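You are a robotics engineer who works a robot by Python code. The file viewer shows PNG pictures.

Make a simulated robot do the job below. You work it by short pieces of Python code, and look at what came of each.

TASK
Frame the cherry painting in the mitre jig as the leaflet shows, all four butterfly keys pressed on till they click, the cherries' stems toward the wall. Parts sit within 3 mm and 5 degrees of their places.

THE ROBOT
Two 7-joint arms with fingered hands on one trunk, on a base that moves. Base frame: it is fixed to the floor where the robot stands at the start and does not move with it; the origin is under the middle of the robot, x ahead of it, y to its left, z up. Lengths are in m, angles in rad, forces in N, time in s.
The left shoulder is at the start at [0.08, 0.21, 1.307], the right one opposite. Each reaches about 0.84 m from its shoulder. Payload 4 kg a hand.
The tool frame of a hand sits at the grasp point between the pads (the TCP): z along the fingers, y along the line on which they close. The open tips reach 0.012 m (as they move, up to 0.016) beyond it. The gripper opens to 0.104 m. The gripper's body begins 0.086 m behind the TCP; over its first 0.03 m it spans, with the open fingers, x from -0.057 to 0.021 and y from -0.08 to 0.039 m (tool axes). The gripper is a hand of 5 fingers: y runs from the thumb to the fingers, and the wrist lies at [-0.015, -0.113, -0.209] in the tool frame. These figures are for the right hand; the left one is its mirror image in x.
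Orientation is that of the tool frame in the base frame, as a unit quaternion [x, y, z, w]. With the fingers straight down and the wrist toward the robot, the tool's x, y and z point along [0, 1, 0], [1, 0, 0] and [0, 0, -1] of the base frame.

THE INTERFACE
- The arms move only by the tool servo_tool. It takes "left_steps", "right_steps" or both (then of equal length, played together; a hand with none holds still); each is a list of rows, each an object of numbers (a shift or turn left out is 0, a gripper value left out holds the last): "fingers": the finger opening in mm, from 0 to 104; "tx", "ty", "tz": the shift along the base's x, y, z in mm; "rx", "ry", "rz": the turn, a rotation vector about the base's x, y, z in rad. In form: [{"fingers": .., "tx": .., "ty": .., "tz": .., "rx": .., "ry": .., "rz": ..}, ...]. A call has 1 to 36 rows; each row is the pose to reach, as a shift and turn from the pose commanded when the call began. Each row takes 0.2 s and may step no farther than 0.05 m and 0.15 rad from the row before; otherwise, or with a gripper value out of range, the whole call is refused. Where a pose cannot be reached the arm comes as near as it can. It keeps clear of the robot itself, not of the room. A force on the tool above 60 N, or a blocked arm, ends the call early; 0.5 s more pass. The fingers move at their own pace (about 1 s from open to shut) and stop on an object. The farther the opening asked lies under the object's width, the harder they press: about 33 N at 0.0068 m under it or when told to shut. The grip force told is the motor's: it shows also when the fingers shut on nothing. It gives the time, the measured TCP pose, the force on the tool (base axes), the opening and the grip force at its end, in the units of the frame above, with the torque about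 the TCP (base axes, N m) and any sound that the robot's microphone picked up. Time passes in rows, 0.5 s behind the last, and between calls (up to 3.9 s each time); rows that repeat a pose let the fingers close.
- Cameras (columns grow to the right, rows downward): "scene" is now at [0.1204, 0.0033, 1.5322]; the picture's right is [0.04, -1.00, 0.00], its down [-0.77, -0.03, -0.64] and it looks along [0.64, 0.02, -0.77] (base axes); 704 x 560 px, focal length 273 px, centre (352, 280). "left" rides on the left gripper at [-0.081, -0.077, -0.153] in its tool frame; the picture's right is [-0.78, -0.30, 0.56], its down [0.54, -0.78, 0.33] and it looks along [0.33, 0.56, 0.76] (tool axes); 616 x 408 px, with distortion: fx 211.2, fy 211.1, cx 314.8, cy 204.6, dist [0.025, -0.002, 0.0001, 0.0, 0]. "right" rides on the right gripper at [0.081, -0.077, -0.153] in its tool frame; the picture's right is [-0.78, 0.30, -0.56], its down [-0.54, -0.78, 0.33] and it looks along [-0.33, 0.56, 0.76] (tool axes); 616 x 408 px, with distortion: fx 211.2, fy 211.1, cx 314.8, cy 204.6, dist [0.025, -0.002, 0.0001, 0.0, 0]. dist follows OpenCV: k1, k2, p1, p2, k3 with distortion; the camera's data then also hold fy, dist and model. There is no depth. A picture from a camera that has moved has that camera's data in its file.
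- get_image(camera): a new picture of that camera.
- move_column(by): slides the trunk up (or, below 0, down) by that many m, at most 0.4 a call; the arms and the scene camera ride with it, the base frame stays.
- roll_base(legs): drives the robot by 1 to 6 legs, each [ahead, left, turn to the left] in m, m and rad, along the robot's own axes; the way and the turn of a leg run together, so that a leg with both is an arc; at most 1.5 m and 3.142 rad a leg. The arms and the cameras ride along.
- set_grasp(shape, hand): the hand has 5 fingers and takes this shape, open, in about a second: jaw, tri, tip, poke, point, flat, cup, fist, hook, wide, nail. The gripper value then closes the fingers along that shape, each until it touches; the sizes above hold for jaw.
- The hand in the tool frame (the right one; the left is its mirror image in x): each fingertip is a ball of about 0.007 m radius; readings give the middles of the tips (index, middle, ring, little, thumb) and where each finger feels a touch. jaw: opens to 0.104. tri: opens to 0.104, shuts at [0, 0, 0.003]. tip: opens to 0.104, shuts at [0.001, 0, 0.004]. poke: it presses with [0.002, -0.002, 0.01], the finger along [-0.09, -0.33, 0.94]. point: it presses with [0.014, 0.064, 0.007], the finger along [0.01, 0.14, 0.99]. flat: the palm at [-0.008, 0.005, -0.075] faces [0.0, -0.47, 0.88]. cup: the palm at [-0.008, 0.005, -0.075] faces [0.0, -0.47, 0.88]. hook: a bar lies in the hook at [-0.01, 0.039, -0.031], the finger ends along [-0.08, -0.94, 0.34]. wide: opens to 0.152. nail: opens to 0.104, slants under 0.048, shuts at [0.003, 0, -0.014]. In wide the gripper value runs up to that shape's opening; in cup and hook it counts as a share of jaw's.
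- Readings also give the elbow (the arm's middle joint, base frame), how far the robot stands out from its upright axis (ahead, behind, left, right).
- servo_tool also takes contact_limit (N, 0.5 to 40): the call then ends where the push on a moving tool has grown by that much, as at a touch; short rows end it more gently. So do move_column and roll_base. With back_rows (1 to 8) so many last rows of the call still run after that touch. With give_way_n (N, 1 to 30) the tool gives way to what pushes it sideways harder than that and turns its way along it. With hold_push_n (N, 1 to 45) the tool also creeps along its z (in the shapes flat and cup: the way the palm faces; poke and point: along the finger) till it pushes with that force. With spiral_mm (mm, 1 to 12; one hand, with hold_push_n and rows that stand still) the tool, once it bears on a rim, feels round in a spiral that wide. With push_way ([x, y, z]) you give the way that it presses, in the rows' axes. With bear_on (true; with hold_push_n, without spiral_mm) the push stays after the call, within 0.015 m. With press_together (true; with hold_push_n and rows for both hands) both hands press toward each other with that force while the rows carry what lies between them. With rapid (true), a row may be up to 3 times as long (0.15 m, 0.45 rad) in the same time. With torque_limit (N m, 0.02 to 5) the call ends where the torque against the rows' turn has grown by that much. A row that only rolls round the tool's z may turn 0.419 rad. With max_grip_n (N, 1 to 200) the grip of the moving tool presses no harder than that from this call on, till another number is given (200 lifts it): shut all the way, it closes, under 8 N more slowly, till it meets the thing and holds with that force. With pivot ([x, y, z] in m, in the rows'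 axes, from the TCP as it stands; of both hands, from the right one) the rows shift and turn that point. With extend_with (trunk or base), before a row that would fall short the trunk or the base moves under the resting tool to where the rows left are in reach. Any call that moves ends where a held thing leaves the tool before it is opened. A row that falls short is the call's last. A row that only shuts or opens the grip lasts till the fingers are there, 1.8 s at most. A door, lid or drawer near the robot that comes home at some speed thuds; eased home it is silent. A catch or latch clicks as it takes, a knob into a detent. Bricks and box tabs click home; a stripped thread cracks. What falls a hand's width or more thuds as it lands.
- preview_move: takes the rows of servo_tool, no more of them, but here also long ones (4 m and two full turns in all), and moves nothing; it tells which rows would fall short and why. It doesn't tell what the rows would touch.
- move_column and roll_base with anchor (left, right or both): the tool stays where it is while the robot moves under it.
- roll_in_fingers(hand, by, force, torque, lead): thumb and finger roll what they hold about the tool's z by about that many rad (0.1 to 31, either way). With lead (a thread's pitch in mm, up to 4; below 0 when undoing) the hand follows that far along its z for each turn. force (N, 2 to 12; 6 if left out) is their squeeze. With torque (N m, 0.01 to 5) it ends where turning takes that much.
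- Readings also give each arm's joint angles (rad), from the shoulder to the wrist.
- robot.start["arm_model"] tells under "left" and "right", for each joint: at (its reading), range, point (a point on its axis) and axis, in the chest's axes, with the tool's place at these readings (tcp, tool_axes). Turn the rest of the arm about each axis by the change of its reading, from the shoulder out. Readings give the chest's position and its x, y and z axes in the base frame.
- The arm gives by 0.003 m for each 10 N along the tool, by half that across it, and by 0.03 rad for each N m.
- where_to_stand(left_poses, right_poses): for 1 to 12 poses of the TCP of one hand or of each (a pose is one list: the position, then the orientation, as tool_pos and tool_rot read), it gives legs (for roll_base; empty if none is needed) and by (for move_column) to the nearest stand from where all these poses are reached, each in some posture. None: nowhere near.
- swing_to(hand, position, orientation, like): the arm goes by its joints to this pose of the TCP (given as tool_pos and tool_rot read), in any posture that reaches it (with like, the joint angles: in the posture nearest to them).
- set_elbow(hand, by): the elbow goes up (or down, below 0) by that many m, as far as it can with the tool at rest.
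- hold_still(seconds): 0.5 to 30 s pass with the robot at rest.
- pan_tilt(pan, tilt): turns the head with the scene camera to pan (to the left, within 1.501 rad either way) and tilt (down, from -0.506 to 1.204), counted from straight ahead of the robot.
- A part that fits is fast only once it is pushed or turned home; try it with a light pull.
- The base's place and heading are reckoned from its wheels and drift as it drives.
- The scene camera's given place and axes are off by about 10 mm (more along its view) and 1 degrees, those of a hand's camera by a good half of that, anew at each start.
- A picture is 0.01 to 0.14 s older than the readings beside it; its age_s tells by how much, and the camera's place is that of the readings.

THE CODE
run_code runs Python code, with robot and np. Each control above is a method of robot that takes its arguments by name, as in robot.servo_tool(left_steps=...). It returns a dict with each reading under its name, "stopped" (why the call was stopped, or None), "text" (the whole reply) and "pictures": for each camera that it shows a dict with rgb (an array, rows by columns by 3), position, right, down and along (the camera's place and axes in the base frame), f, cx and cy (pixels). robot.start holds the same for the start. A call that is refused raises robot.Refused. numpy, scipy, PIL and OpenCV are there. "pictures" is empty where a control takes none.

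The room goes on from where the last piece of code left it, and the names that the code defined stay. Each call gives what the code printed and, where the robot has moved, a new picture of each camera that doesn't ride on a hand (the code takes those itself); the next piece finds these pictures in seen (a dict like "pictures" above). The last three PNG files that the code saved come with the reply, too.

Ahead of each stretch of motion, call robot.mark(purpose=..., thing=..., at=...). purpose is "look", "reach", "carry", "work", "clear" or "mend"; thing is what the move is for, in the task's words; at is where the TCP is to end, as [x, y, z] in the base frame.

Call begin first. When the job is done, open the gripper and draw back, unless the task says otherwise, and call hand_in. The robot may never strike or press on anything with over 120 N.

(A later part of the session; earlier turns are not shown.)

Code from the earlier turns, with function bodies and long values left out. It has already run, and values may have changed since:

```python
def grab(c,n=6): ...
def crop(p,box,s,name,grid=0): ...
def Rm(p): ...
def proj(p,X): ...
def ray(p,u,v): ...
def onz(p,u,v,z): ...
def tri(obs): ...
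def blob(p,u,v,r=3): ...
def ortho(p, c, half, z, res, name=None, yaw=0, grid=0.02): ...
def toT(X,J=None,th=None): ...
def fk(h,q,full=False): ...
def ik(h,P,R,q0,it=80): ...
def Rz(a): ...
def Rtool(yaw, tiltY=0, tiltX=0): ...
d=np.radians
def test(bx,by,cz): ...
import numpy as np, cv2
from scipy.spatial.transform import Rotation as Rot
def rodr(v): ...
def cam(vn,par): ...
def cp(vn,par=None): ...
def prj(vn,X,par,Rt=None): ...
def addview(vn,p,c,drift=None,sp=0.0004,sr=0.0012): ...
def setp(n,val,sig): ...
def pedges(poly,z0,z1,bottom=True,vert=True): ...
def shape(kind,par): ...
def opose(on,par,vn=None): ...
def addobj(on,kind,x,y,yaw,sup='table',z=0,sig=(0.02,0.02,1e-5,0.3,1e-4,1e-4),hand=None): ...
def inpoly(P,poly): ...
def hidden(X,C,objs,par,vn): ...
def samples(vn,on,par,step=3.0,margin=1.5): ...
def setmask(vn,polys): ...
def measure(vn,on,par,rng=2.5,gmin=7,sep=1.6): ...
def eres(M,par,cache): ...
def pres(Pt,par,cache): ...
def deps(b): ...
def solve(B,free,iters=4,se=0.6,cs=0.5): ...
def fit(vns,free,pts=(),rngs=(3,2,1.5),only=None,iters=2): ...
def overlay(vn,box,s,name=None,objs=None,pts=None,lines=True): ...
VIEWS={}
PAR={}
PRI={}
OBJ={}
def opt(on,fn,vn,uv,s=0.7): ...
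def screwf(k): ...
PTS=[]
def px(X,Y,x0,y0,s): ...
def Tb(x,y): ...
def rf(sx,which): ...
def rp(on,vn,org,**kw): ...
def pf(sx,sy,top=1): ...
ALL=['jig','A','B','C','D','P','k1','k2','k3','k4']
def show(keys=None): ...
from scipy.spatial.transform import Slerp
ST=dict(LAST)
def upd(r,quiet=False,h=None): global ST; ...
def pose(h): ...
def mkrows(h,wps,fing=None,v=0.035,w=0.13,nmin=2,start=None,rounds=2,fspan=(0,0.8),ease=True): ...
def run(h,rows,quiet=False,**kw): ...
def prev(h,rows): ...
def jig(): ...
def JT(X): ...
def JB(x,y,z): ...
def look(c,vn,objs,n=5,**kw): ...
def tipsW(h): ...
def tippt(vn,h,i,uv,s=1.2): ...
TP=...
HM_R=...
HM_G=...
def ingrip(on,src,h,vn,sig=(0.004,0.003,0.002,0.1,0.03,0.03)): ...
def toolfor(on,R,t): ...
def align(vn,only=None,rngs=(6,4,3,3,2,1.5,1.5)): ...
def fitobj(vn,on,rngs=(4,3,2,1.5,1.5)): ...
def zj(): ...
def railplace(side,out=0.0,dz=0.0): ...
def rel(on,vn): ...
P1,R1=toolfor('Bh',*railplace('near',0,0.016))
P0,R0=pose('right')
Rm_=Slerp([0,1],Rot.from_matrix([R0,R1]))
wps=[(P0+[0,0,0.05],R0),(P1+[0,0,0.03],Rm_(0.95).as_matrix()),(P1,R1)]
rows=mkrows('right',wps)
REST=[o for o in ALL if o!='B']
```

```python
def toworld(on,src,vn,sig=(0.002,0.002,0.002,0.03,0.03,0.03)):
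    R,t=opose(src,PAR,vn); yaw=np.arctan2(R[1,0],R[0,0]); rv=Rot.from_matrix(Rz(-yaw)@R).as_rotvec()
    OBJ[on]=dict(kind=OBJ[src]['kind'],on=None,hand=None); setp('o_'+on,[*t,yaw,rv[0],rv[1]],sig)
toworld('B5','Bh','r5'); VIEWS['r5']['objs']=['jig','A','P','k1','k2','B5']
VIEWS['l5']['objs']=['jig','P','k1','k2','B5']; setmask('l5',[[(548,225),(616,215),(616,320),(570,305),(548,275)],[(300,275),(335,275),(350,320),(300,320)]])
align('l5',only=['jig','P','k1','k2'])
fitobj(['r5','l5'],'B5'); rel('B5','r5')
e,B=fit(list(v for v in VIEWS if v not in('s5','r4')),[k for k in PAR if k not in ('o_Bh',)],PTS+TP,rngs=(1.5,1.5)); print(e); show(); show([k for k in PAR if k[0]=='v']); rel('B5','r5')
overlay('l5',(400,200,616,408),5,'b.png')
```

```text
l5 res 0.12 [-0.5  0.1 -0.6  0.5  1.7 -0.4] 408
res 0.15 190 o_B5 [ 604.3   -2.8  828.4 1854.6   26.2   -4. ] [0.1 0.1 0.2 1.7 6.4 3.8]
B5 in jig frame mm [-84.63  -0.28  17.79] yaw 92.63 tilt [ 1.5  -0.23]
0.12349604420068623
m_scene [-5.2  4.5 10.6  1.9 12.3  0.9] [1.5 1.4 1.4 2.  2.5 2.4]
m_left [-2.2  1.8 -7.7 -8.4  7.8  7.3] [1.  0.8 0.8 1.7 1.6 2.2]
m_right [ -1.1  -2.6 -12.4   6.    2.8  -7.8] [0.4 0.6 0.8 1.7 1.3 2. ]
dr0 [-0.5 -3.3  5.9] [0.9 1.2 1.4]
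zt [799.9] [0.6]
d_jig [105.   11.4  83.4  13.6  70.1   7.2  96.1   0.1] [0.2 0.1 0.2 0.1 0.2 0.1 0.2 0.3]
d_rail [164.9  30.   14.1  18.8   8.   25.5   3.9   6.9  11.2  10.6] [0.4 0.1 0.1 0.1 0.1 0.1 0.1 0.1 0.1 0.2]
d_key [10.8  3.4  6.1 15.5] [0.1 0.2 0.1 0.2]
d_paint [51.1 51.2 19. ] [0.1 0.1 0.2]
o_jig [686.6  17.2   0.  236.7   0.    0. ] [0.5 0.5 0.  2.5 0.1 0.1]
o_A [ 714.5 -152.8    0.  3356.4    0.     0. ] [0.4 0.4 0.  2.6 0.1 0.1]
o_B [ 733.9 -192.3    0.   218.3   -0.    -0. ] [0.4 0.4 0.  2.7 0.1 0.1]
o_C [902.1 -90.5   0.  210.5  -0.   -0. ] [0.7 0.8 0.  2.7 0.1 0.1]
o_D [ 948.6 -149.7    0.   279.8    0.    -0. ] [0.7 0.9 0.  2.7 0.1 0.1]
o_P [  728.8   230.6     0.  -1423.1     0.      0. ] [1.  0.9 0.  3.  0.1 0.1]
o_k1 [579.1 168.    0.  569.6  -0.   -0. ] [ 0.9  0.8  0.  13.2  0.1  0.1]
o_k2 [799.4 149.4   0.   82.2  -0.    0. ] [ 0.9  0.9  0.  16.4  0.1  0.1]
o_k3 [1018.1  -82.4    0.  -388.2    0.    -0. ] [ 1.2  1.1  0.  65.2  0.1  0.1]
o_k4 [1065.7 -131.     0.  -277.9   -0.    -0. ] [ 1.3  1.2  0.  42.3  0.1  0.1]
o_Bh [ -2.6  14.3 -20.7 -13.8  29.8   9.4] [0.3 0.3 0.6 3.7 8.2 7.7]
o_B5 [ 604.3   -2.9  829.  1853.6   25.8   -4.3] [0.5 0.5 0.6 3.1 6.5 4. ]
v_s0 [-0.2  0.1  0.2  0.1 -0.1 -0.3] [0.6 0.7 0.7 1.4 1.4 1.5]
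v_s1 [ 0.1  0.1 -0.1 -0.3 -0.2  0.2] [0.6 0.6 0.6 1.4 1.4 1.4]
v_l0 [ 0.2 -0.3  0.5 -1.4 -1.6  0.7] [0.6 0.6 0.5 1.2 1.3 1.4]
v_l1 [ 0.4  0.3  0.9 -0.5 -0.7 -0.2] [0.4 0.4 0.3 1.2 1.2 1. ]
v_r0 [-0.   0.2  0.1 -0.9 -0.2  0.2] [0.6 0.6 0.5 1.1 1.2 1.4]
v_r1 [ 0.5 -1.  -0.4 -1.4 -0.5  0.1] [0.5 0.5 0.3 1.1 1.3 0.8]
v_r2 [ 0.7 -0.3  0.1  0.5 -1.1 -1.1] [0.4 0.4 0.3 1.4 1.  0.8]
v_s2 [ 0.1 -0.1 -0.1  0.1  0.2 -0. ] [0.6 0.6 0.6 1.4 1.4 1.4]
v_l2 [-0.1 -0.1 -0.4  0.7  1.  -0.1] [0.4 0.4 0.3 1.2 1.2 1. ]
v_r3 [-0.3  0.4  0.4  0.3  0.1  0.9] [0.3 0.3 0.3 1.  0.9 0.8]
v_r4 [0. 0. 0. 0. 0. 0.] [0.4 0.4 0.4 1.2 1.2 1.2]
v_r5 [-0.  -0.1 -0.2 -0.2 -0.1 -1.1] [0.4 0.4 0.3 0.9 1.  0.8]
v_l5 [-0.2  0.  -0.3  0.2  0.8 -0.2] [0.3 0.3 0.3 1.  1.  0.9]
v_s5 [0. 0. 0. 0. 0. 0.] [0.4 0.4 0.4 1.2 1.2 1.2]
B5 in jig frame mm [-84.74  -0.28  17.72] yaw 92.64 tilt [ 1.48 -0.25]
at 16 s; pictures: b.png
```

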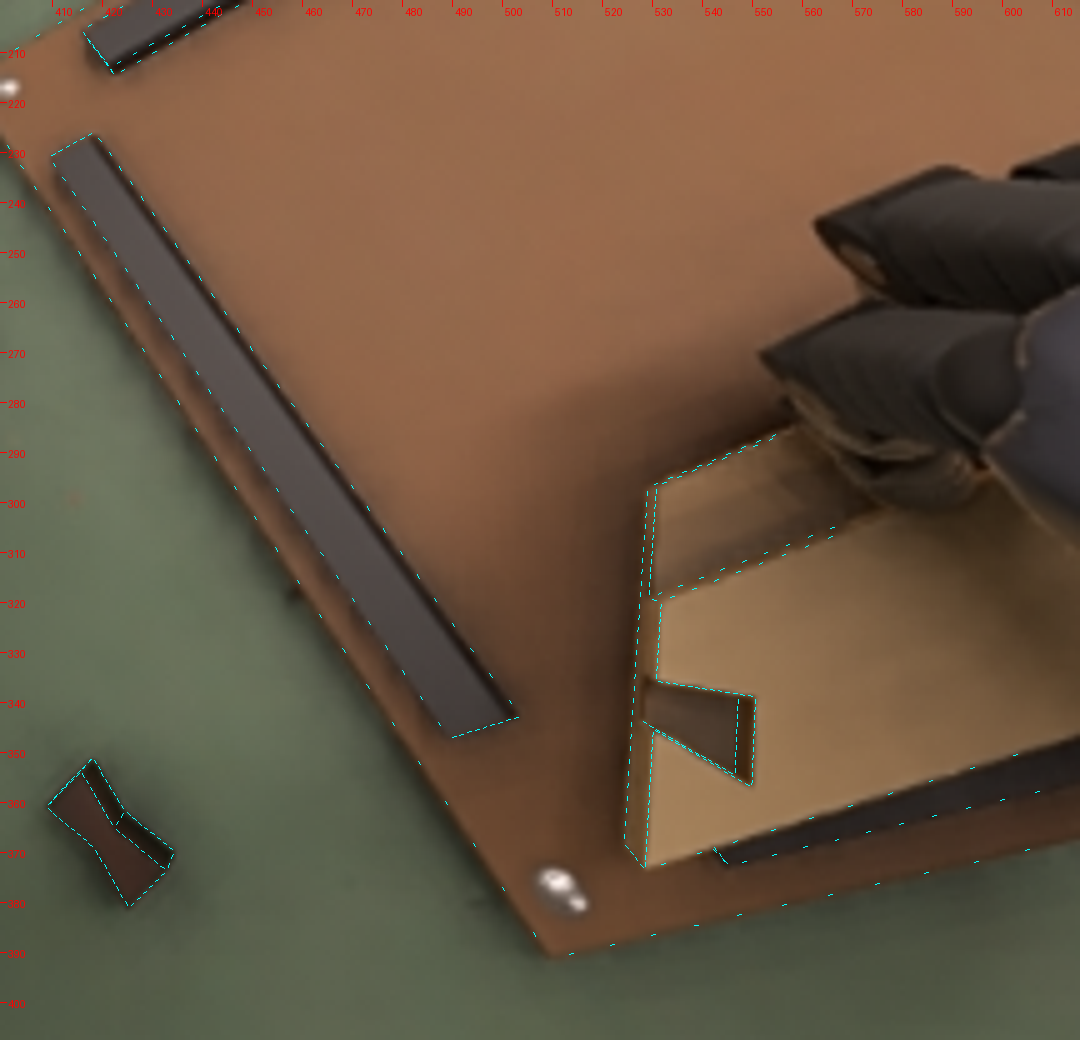

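```python
def toolto(on,vn,h,R,t):
    Ro,to=opose(on,PAR,vn); P,Rt=pose(h); Q=R@Ro.T
    return t+Q@(P-to),Q@Rt
w1=toolto('B5','r5','right',*railplace('near',-0.0003,0.010)); w2=toolto('B5','r5','right',*railplace('near',-0.0003,-0.003))
rows=mkrows('right',[w1,w2],v=0.003,w=0.02,ease=False,rounds=0); print(len(rows))
run('right',rows,contact_limit=3)
def heldview(on,src,k,srcvn,objs_r,objs_l,mask_l,h='right',mask=HM_G,sig=(0.002,0.002,0.002,0.03,0.03,0.03)):
    ingrip('tmp',src,h,srcvn); o='left' if h=='right' else 'right'
    a,b=h[0]+str(k),o[0]+str(k)
    look(h,a,list(objs_r)+['tmp']); setmask(a,[mask]); align(a,only=objs_r); toworld(on,'tmp',a,sig); VIEWS[a]['objs'][-1]=on; vs=[a]
    if objs_l:
        look(o,b,list(objs_l)+[on]); setmask(b,mask_l); align(b,only=objs_l); vs.append(b)
    fitobj(vs,on); rel(on,a)
heldview('B6','B5',6,'r5',['jig','A','P','k1','k2'],['jig','P','k1','k2'],[[(535,225),(616,215),(616,320),(560,310),(535,275)],[(300,275),(335,275),(350,320),(300,320)]])
overlay('r6',(170,150,400,345),6,'a.png'); overlay('l6',(400,200,616,408),5,'b.png')
```

```text
7
t 18.3 stopped: stopped in row 7 (right hand): the force on the tool changed by as much as was asked; the commanded pose now lies on the row's line, as far along as the tool got
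   right_tool_pos: [0.6207, 0.0037, 0.8322]
   right_tool_rot: [0.611, 0.792, 0.01, 0.007]
   right_ft_force: [0.3, 0.8, -0.2]
   right_moment: [-0.04, -0.03, 0.01]
   right_grip_width: 0.0247
   right_finger_force: 14.7
   right_shape: jaw
   right_fingertips: [[0.0053, 0.0198, 0.004], [-0.0106, 0.0187, 0.0041], [-0.0282, 0.0193, -0.0007], [-0.0432, 0.0156, -0.0119], [-0.0011, -0.0202, 0.0018]]
   right_touch: [[0.005, 0.0149, 0.0039], [-0.0112, 0.0138, 0.0046], [-0.0286, 0.0144, 0.0011], -, [-0.0001, -0.0144, 0.0029]]
   right_joint angles: [-1.541, 0.147, 0.538, 1.943, -0.606, -1.613, 0.782]
   right_elbow: [0.4158, -0.2779, 0.8782]
   right joints allow a turn about the tool's z of: [1.222, -2.094]
   stopped in row 7 (right hand): the force on the tool changed by as much as was asked; the commanded pose now lies on the row's line, as far along as the tool got
r6 res 0.16 [-0.6 -0.4 -0.5 -1.   1.4 -1.1] 510
l6 res 0.13 [-0.2  0.1 -0.4  0.4  0.7 -0.2] 421
res 0.09 156 o_B6 [ 605.9   -2.7  812.2 1806.    -4.     3.2] [0.2 0.1 0.2 1.9 8.5 3.9]
B6 in jig frame mm [-83.06  -0.39   0.9 ] yaw 89.91 tilt [-0.23  0.18]
at 18 s; pictures: scene, a.png, b.png
```

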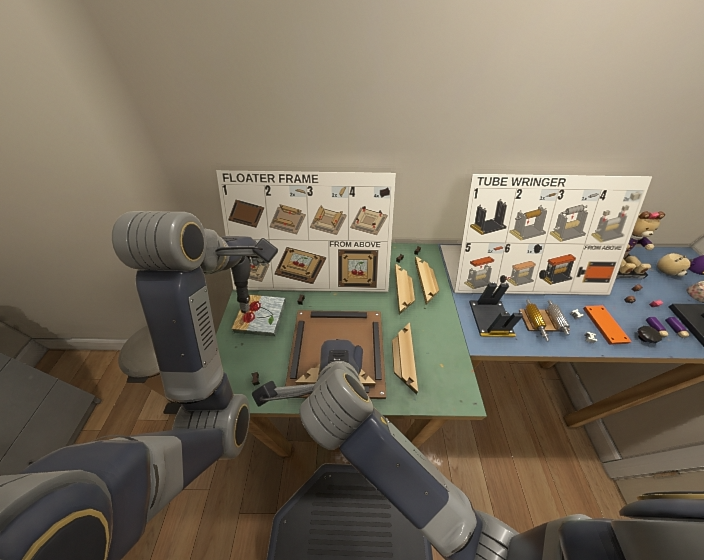

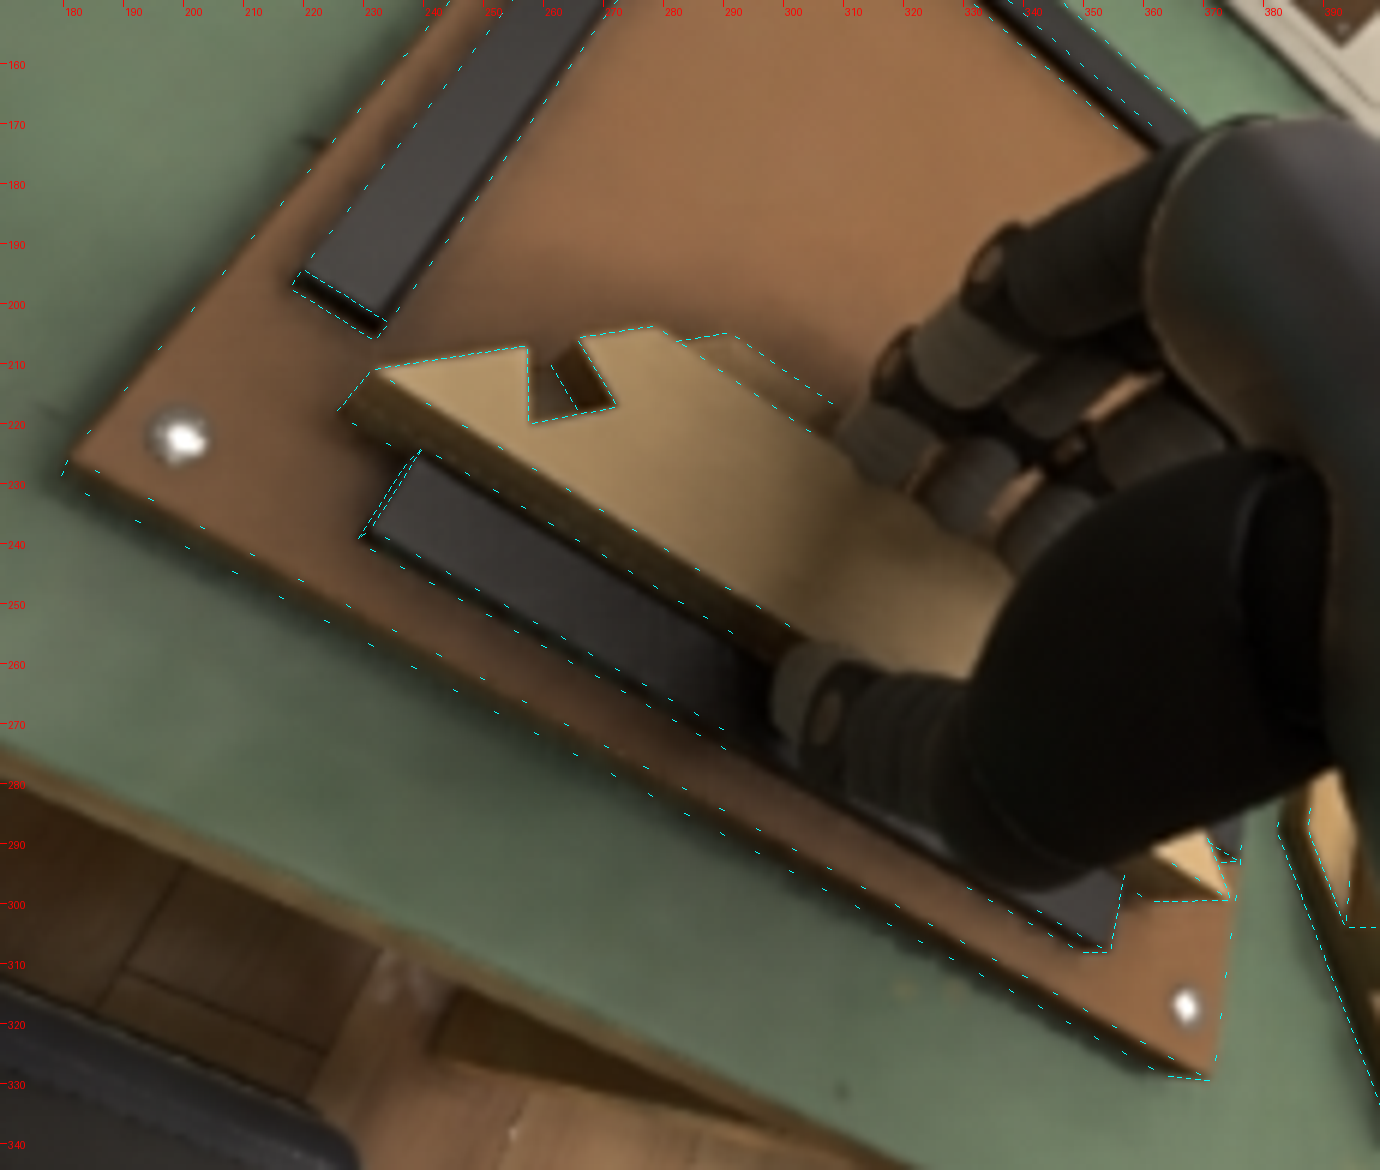

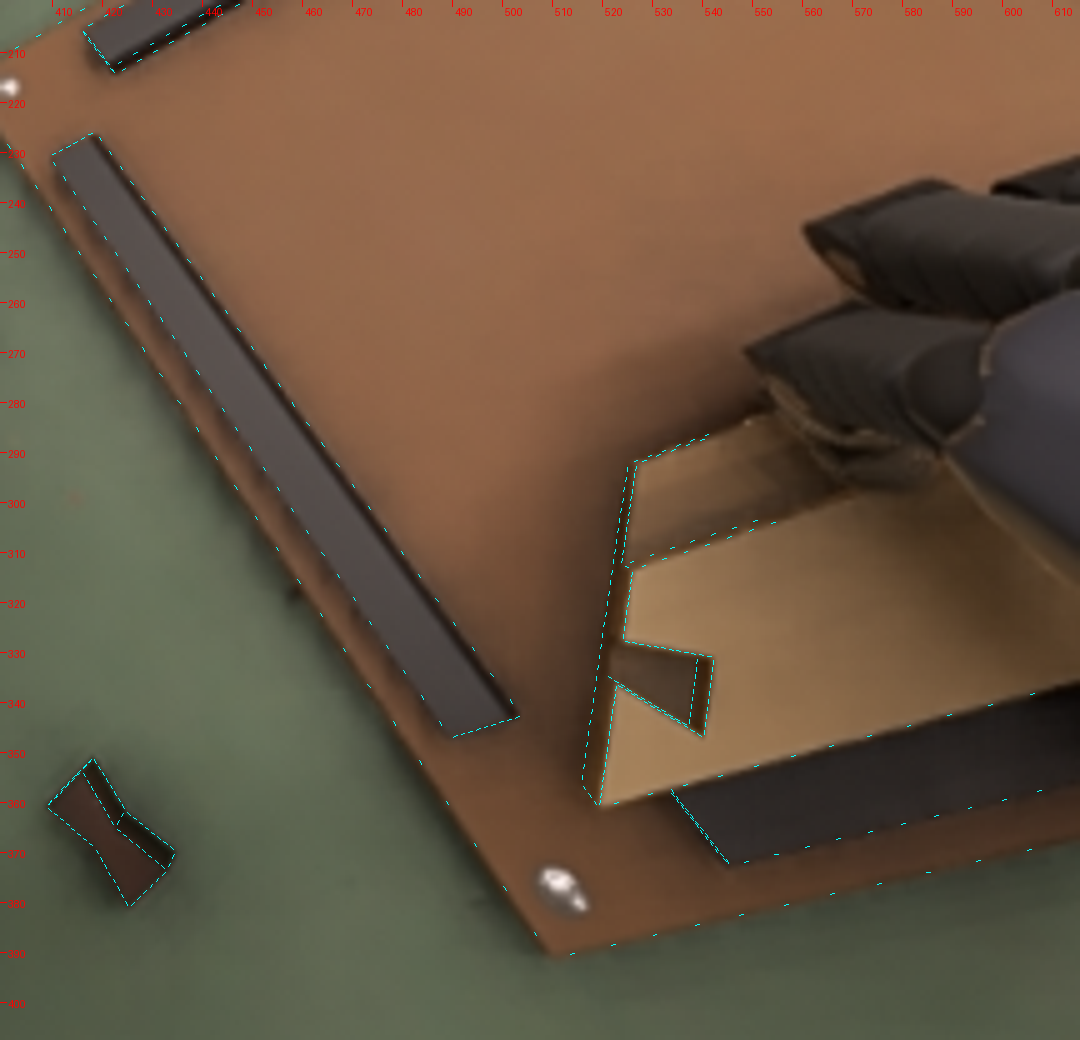

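```python
pts={'F_BR':[('s1',px(889,657,210,160,5)),('l1',px(1476,418,230,0,5)),('r1',px(1069,731,0,0,4.4))],
'F_TR':[('s1',px(927,64,210,160,5)),('r5',px(1393,56,0,0,2.4))],
'F_TL':[('s1',px(29,50,210,160,5)),('l1',px(366,274,0,0,2.4))],
'F_BL':[('s1',px(113,648,210,160,5)),('l1',px(705,573,0,0,2.4))],
'T_TL':[('s1',px(1312,70,210,160,5)),('r1',px(1143,184,0,0,2.4)),('s0',(420.5,157.7)),('r0',(394,44.5))],
'T_BL':[('s2',px(681,342,370,250,8)),('r2',px(433,256,0,0,2.4)),('r3',px(622,281,0,0,3.4))],
'postF':[('r2',px(643,92,0,0,2.4)),('s0',(444.5,229.5))],
'postN':[('r2',px(801,247,0,0,2.4)),('r3',px(1203,258,0,0,3.4)),('r1',px(933,742,0,0,2.4))],
}
LP={}
for k,o in pts.items():
    X,e=tri([(cp(vn),uv) for vn,uv in o]); LP[k]=JT(X); print(k,JT(X),e)
for on in ['A','C','D']:
    R_,t_=opose(on,PAR); print(on,JT(R_@np.array([0,-0.015,0])+t_),np.degrees(PAR['o_'+on][3]-jig()[1]))
for on in ['P','k1','k2','k3','k4']: print(on,JT(opose(on,PAR)[1]),np.degrees(PAR['o_'+on][3]-jig()[1]))
print(JT(onz(cp('s1'),400,242.7,0.8)), JT(np.array(ST['chest position'])))
```

```text
F_BR [ 0.1731 -0.1301  0.8066] [array([0.2, 0.1]), array([-0.2, -0.1]), array([-0.3, -0.3])]
F_TR [ 0.3239 -0.1301  1.0658] [array([0., 0.]), array([ 0., -0.])]
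F_TL [0.3246 0.291  1.0661] [array([-0.1,  0. ]), array([ 0. , -0.1])]
F_BL [0.1785 0.2956 0.7985] [array([0., 0.]), array([-0.1, -0. ])]
T_TL [ 0.3252 -0.3106  1.0659] [array([-0.1, -0.5]), array([ 0.1, -0.2]), array([0.1, 0.3]), array([0. , 0.2])]
T_BL [ 0.1751 -0.3137  0.8013] [array([-0.1,  0.2]), array([-0.2,  0.3]), array([-0., -1.])]
postF [ 0.136  -0.3673  0.8912] [array([-0.1,  1.7]), array([ 0.1, -0.3])]
postN [ 0.0506 -0.3989  0.879 ] [array([ 1.7, -4.6]), array([-0.2, -2.3]), array([-4.9,  1.4])]
A [-0.0124 -0.1568  0.7999] 178.74563548460733
C [ 0.1838 -0.1702  0.7999] -1.5049863571408821
D [ 0.2162 -0.2387  0.7999] 2.4682500290926646
P [0.0911 0.1976 0.7999] -95.10235460416955
k1 [-0.0692  0.1718  0.7999] 19.069146189056607
k2 [0.1406 0.102  0.7999] -8.853513564489065
k3 [ 0.2989 -0.1745  0.7999] -35.80830104297899
k4 [ 0.3337 -0.2329  0.7999] -29.486487071916628
[ 0.3751 -0.1859  0.8   ] [-0.4027 -0.0372  1.1765]
at 18 s; pictures: none, as the robot has not moved
```

```python
def intool(vn,h,uv,ax,val):
    p=cp(vn); Rt,tt=VIEWS[vn]['tool'][h]; o=Rt.T@(p['position']-tt); dd=Rt.T@ray(p,*uv); return o+dd*(val-o[ax])/dd[ax]
for n,uv in [('tip',(316.5,218.2)),('DIP',(320.5,202.5)),('PIP',(336,186.5)),('MCP',(372,170))]:
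    print(n,intool('r2','right',uv,0,0.007),intool('r2','right',uv,0,0.015))
Rt,tt=VIEWS['r6']['tool']['right']
for n,a,b in [('DIP',px(860,350,170,150,6)[0:2],px(790,350,400,200,5))]: pass
for n,a,b in [('DIP',px(893,362,170,150,6),px(780,378,400,200,5)),('PIP',px(985,268,170,150,6),px(847,270,400,200,5))]:
    X,e=tri([(cp('r6'),a),(cp('l6'),b)]); print(n,Rt.T@(X-tt),e)
for n,uv in [('DIPout',px(745,350,400,200,5)),('PIPout',px(805,228,400,200,5)),('PIPmid',px(995,192,400,200,5))]:
    print(n,intool('l6','right',uv,0,0.014),intool('l6','right',uv,0,-0.003))
for uv in [(479,349),(475,356),(466,360),(477,335)]: print(uv,intool('s2','right',uv,0,-0.045),intool('s2','right',uv,0,-0.03))
overlay('s2',(440,310,490,370),16,'a.png',pts=[VIEWS['s2']['tool']['right'][0]@np.array(q)+VIEWS['s2']['tool']['right'][1] for q in VIEWS['s2']['tips']['right']],lines=False)
```

```text
tip [0.007  0.025  0.0005] [ 0.015   0.0141 -0.0159]
DIP [0.007  0.0473 0.0044] [ 0.015   0.0341 -0.0124]
PIP [ 0.007   0.0592 -0.0171] [ 0.015   0.0448 -0.0318]
MCP [ 0.007   0.0507 -0.0668] [ 0.015   0.0372 -0.0765]
DIP [0.0098 0.034  0.0003] [array([0.5, 0.4]), array([-1. ,  0.1])]
PIP [ 0.0017  0.0473 -0.0182] [array([5.9, 4.2]), array([-11.8,   2.2])]
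DIPout [ 0.014   0.0405 -0.0172] [-0.003   0.0371  0.0544]
PIPout [ 0.014   0.0536 -0.0835] [-0.003   0.0535 -0.0287]
PIPmid [ 0.014   0.0501 -0.1273] [-0.003   0.0492 -0.0837]
(479, 349) [-0.045   0.0449 -0.0559] [-0.03    0.0597 -0.0265]
(475, 356) [-0.045   0.048  -0.0255] [-0.03    0.063   0.0057]
(466, 360) [-0.045   0.0364 -0.006 ] [-0.03    0.0507  0.0264]
(477, 335) [-0.045   0.0222 -0.1085] [-0.03    0.0357 -0.0824]
at 18 s; pictures: a.png
```

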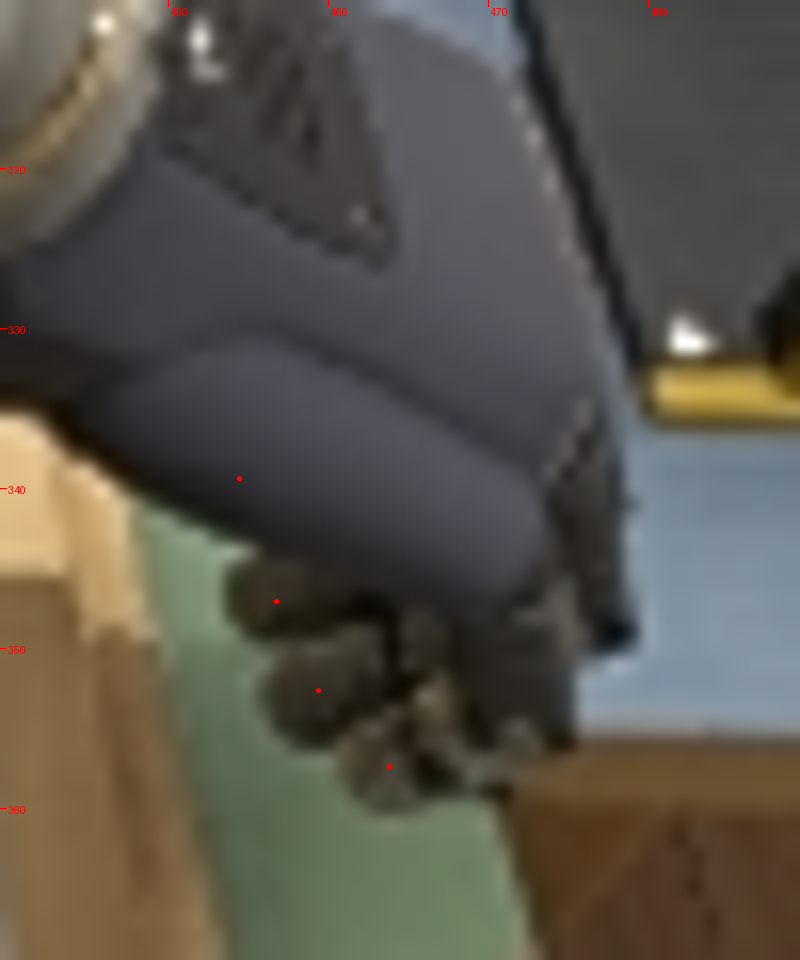

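```python
robot.mark(purpose='clear',thing='frame rail for the near side',at=list(pose('right')[0]+[0,0,0.04]))
sh=Rz(jig()[1])@np.array([0.3,0.3,-1.1])
b=dict(tx=float(sh[0]),ty=float(sh[1]),tz=float(sh[2]))
run('right',[dict(b),dict(b,fingers=38),dict(b,fingers=38)])
def placed(on,src,vn):
    R,t=opose(src,PAR,vn); addobj(on,OBJ[src]['kind'],t[0],t[1],np.arctan2(R[1,0],R[0,0]),'jig',sig=(0.003,0.003,1e-5,0.05,1e-5,1e-5))
placed('Rn','B6','r6')
look('right','r7',['jig','A','P','k1','k2','Rn']); setmask('r7',[HM_R]); align('r7',only=['jig','A','P','k1','k2']); fitobj('r7','Rn'); rel('Rn','r7')
overlay('r7',(170,150,400,345),6,'a.png')
```

```text
t 20.1 stopped: None
   right_tool_pos: [0.6203, 0.0039, 0.8302]
   right_tool_rot: [0.61, 0.792, 0.012, 0.008]
   right_ft_force: [0.2, 0.8, 2.9]
   right_mean force: [-0.04, -0.4, 1.5]
   right_moment: [0.02, -0.06, -0.04]
   right_grip_width: 0.0399
   right_finger_force: 0.0
   right_shape: jaw
   right_fingertips: [[0.0064, 0.027, 0.0038], [-0.0109, 0.026, 0.0043], [-0.0279, 0.0262, 0.0003], [-0.0432, 0.0284, -0.0127], [-0.0004, -0.0282, 0.0037]]
   right_touch: [[0.0109, 0.0288, 0.0122], [-0.0079, 0.0241, 0.0122], -, -, -]
   right_joint angles: [-1.541, 0.147, 0.538, 1.939, -0.609, -1.609, 0.787]
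   right_elbow: [0.4158, -0.2779, 0.8782]
   right joints allow a turn about the tool's z of: [1.222, -2.094]
r7 res 0.18 [ 0.5 -0.7 -0.3 -1.6  0.3  0. ] 483
res 0.13 73 o_Rn [ 606.3   -2.7    0.  1806.6    0.     0. ] [0.1 0.2 0.  2.6 0.  0. ]
Rn in jig frame mm [-82.73  -0.49   0.  ] yaw 89.95 tilt [0. 0.]
at 20 s; pictures: scene, a.png
```

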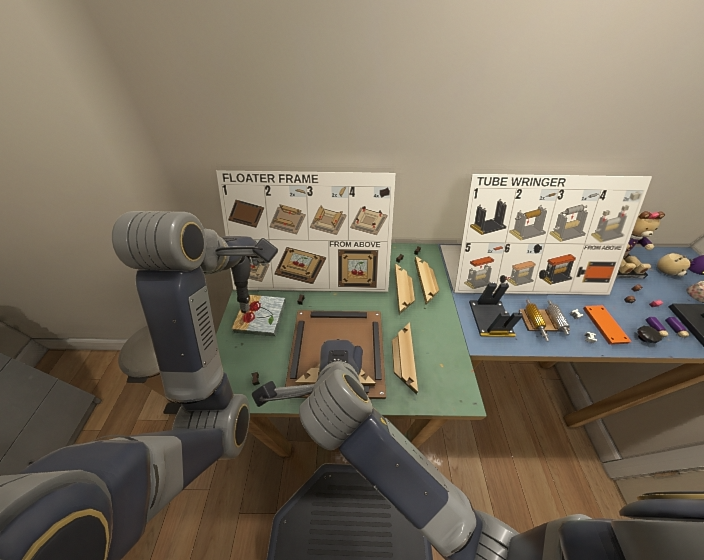

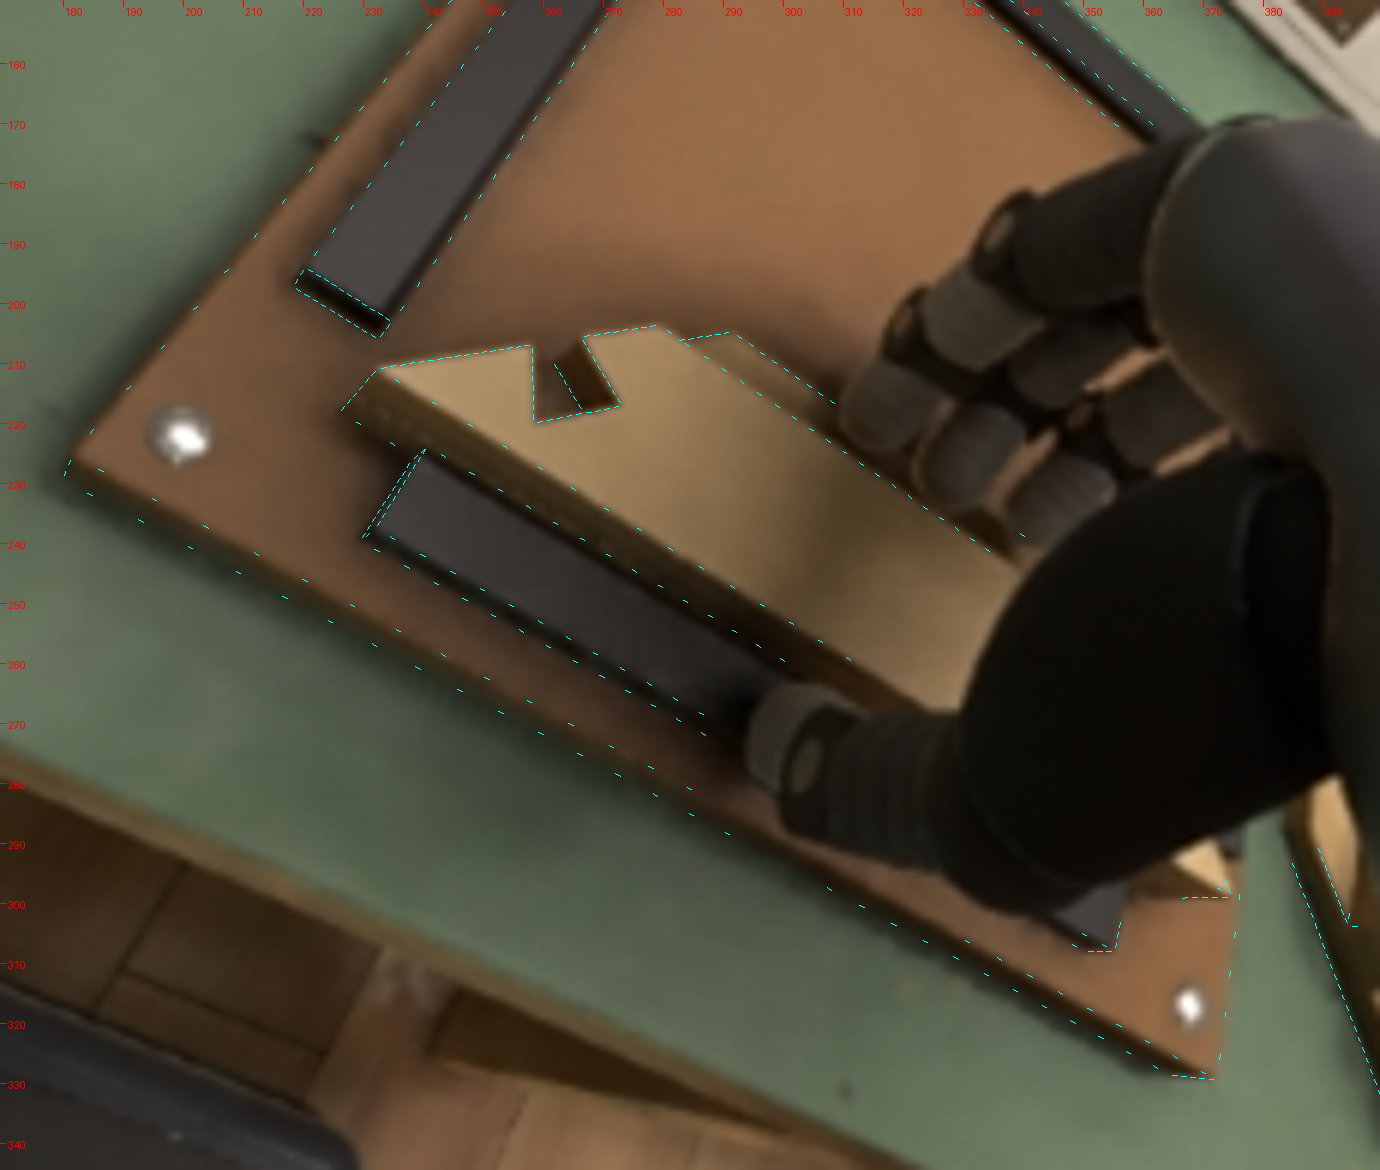

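```python
def both(lr,rr):
    n=max(len(lr),len(rr)); return lr+[lr[-1]]*(n-len(lr)), rr+[rr[-1]]*(n-len(rr))
def railgrip(on,along,yawoff,tilt,z):
    R_,t_=opose(on,PAR); Rg=Rtool(PAR['o_'+on][3]+yawoff,tilt); g=R_@np.array([along,-0.015,0])+t_; g[2]=z; return g,Rg
gC,RC=railgrip('C',-0.037,np.pi/2,d(-12),0.8195)
print(JT(gC), JT(gC+RC@np.array([-0.015,-0.113,-0.209])), JT(gC+RC@np.array([0.081,-0.077,-0.153])))
def leafclear(P,R,pts):
    out=[]
    for q,rad in pts:
        X=JT(P+R@np.array(q)); dn=(0.170+0.58*(X[2]-0.8)-X[0])*0.865; dy=min(-0.130-X[1],X[1]+0.311)
        out.append((np.hypot(max(dn,0),max(dy,0)) if max(dn,dy)>0 else max(dn,dy))-rad)
    return np.round(np.array(out)*1000)
HP=[((-0.027,0.027,0),0.007),((-0.027,0.038,-0.008),0.008),((-0.043,0.029,-0.012),0.007),((-0.044,0.04,-0.022),0.008),((-0.046,0.042,-0.045),0.009),((-0.045,0.025,-0.08),0.013),((-0.015,-0.065,-0.14),0.045),((-0.015,-0.113,-0.209),0.06),((0.081,-0.077,-0.153),0.028)]
print(leafclear(gC,RC,HP))
P0,R0=pose('right'); sl=Slerp([0,1],Rot.from_matrix([R0,RC]))
rr=mkrows('right',[(P0+[0,0,0.05],R0),(gC+[0,0,0.06]+Rz(jig()[1])@np.array([-0.02,0,0]),sl(0.92).as_matrix()),(gC+[0,0,0.028],RC)],v=0.04)
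prev('right',rr)
Lp=JB(-0.07,0.27,0.96); RL=Rtool(PAR['o_k1'][3]-np.pi/2)
lr=mkrows('left',[(Lp,RL)],fing=30,w=0.10); prev('left',lr)
```

```text
[ 0.1468 -0.1692  0.8195] [ 0.1151 -0.2814  1.0271] [ 0.0338 -0.2433  0.9523]
[  9.   6.   5.   3.  16.  39.  93. 104. 178.]
15 every row is in reach
right fingertips at the last pose, as now bent (base frame): [[0.858, -0.087, 0.842], [0.875, -0.085, 0.846], [0.89, -0.082, 0.853], [0.902, -0.076, 0.868], [0.875, -0.14, 0.845]]
14 every row is in reach
left fingertips at the last pose, as now bent (base frame): [[0.58, 0.209, 0.956], [0.594, 0.218, 0.955], [0.609, 0.226, 0.959], [0.62, 0.237, 0.978], [0.522, 0.311, 0.957]]
at 20 s; pictures: scene
```

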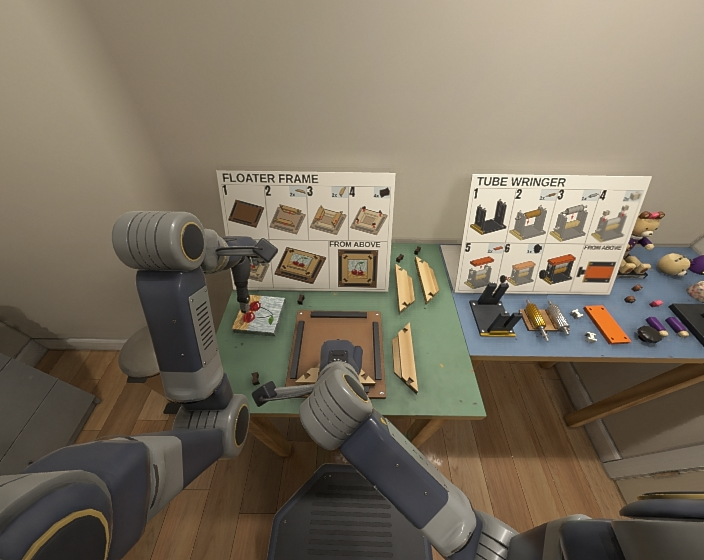

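```python
gC,RC=railgrip('C',-0.040,np.pi/2,d(-12),0.8195)
rr=mkrows('right',[(P0+[0,0,0.05],R0),(gC+[0,0,0.06]+Rz(jig()[1])@np.array([-0.02,0,0]),sl(0.92).as_matrix()),(gC+[0,0,0.025],RC)],v=0.04)
lr,rr=both(lr,rr)
robot.mark(purpose='reach',thing='frame rail for the far side',at=list(gC))
upd(robot.servo_tool(left_steps=lr,right_steps=rr))
NOW=['jig','A','C','D','P','k1','k2','k3','k4','Rn']
look('right','r8',NOW); look('left','l8',NOW)
overlay('r8',(0,0,616,408),2.4,'a.png',pts=tipsW('right')); overlay('l8',(0,0,616,408),2.4,'b.png',pts=tipsW('left'))
```

```text
t 24.3 stopped: None
   left_tool_pos: [0.5543, 0.2596, 0.9586]
   left_tool_rot: [0.959, 0.284, 0.001, 0.001]
   left_ft_force: [0.4, 0.3, 0.7]
   left_moment: [0.02, 0.01, 0.0]
   left_grip_width: 0.0289
   left_finger_force: 0.1
   left_shape: jaw
   left_fingertips: [[-0.0061, 0.0212, 0.0042], [0.0108, 0.0227, 0.0041], [0.0264, 0.0222, -0.0007], [0.0429, 0.024, -0.0131], [-0.0005, -0.023, 0.0041]]
   left_joint angles: [1.461, 0.787, -0.881, 1.941, 1.541, -2.012, -0.916]
   left_elbow: [0.2967, 0.3062, 0.9548]
   right_tool_pos: [0.8658, -0.1117, 0.8433]
   right_tool_rot: [-0.102, 0.989, 0.013, 0.103]
   right_ft_force: [0.0, -0.8, 0.4]
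   right_moment: [-0.03, -0.02, 0.02]
   right_grip_width: 0.0392
   right_finger_force: 0.0
   right_shape: jaw
   right_fingertips: [[0.0063, 0.0258, 0.0046], [-0.0109, 0.026, 0.0043], [-0.0279, 0.0262, 0.0003], [-0.0432, 0.0284, -0.0127], [0.0002, -0.0263, 0.0036]]
   right_joint angles: [-0.319, 0.731, 0.628, 1.281, 0.281, -1.833, -1.735]
   right_elbow: [0.5793, -0.1978, 0.9441]
   left joints allow a turn about the tool's z of: [2.618, -1.745]
   right joints allow a turn about the tool's z of: [4.538, -2.094]
at 24 s; pictures: scene, a.png, b.png
```

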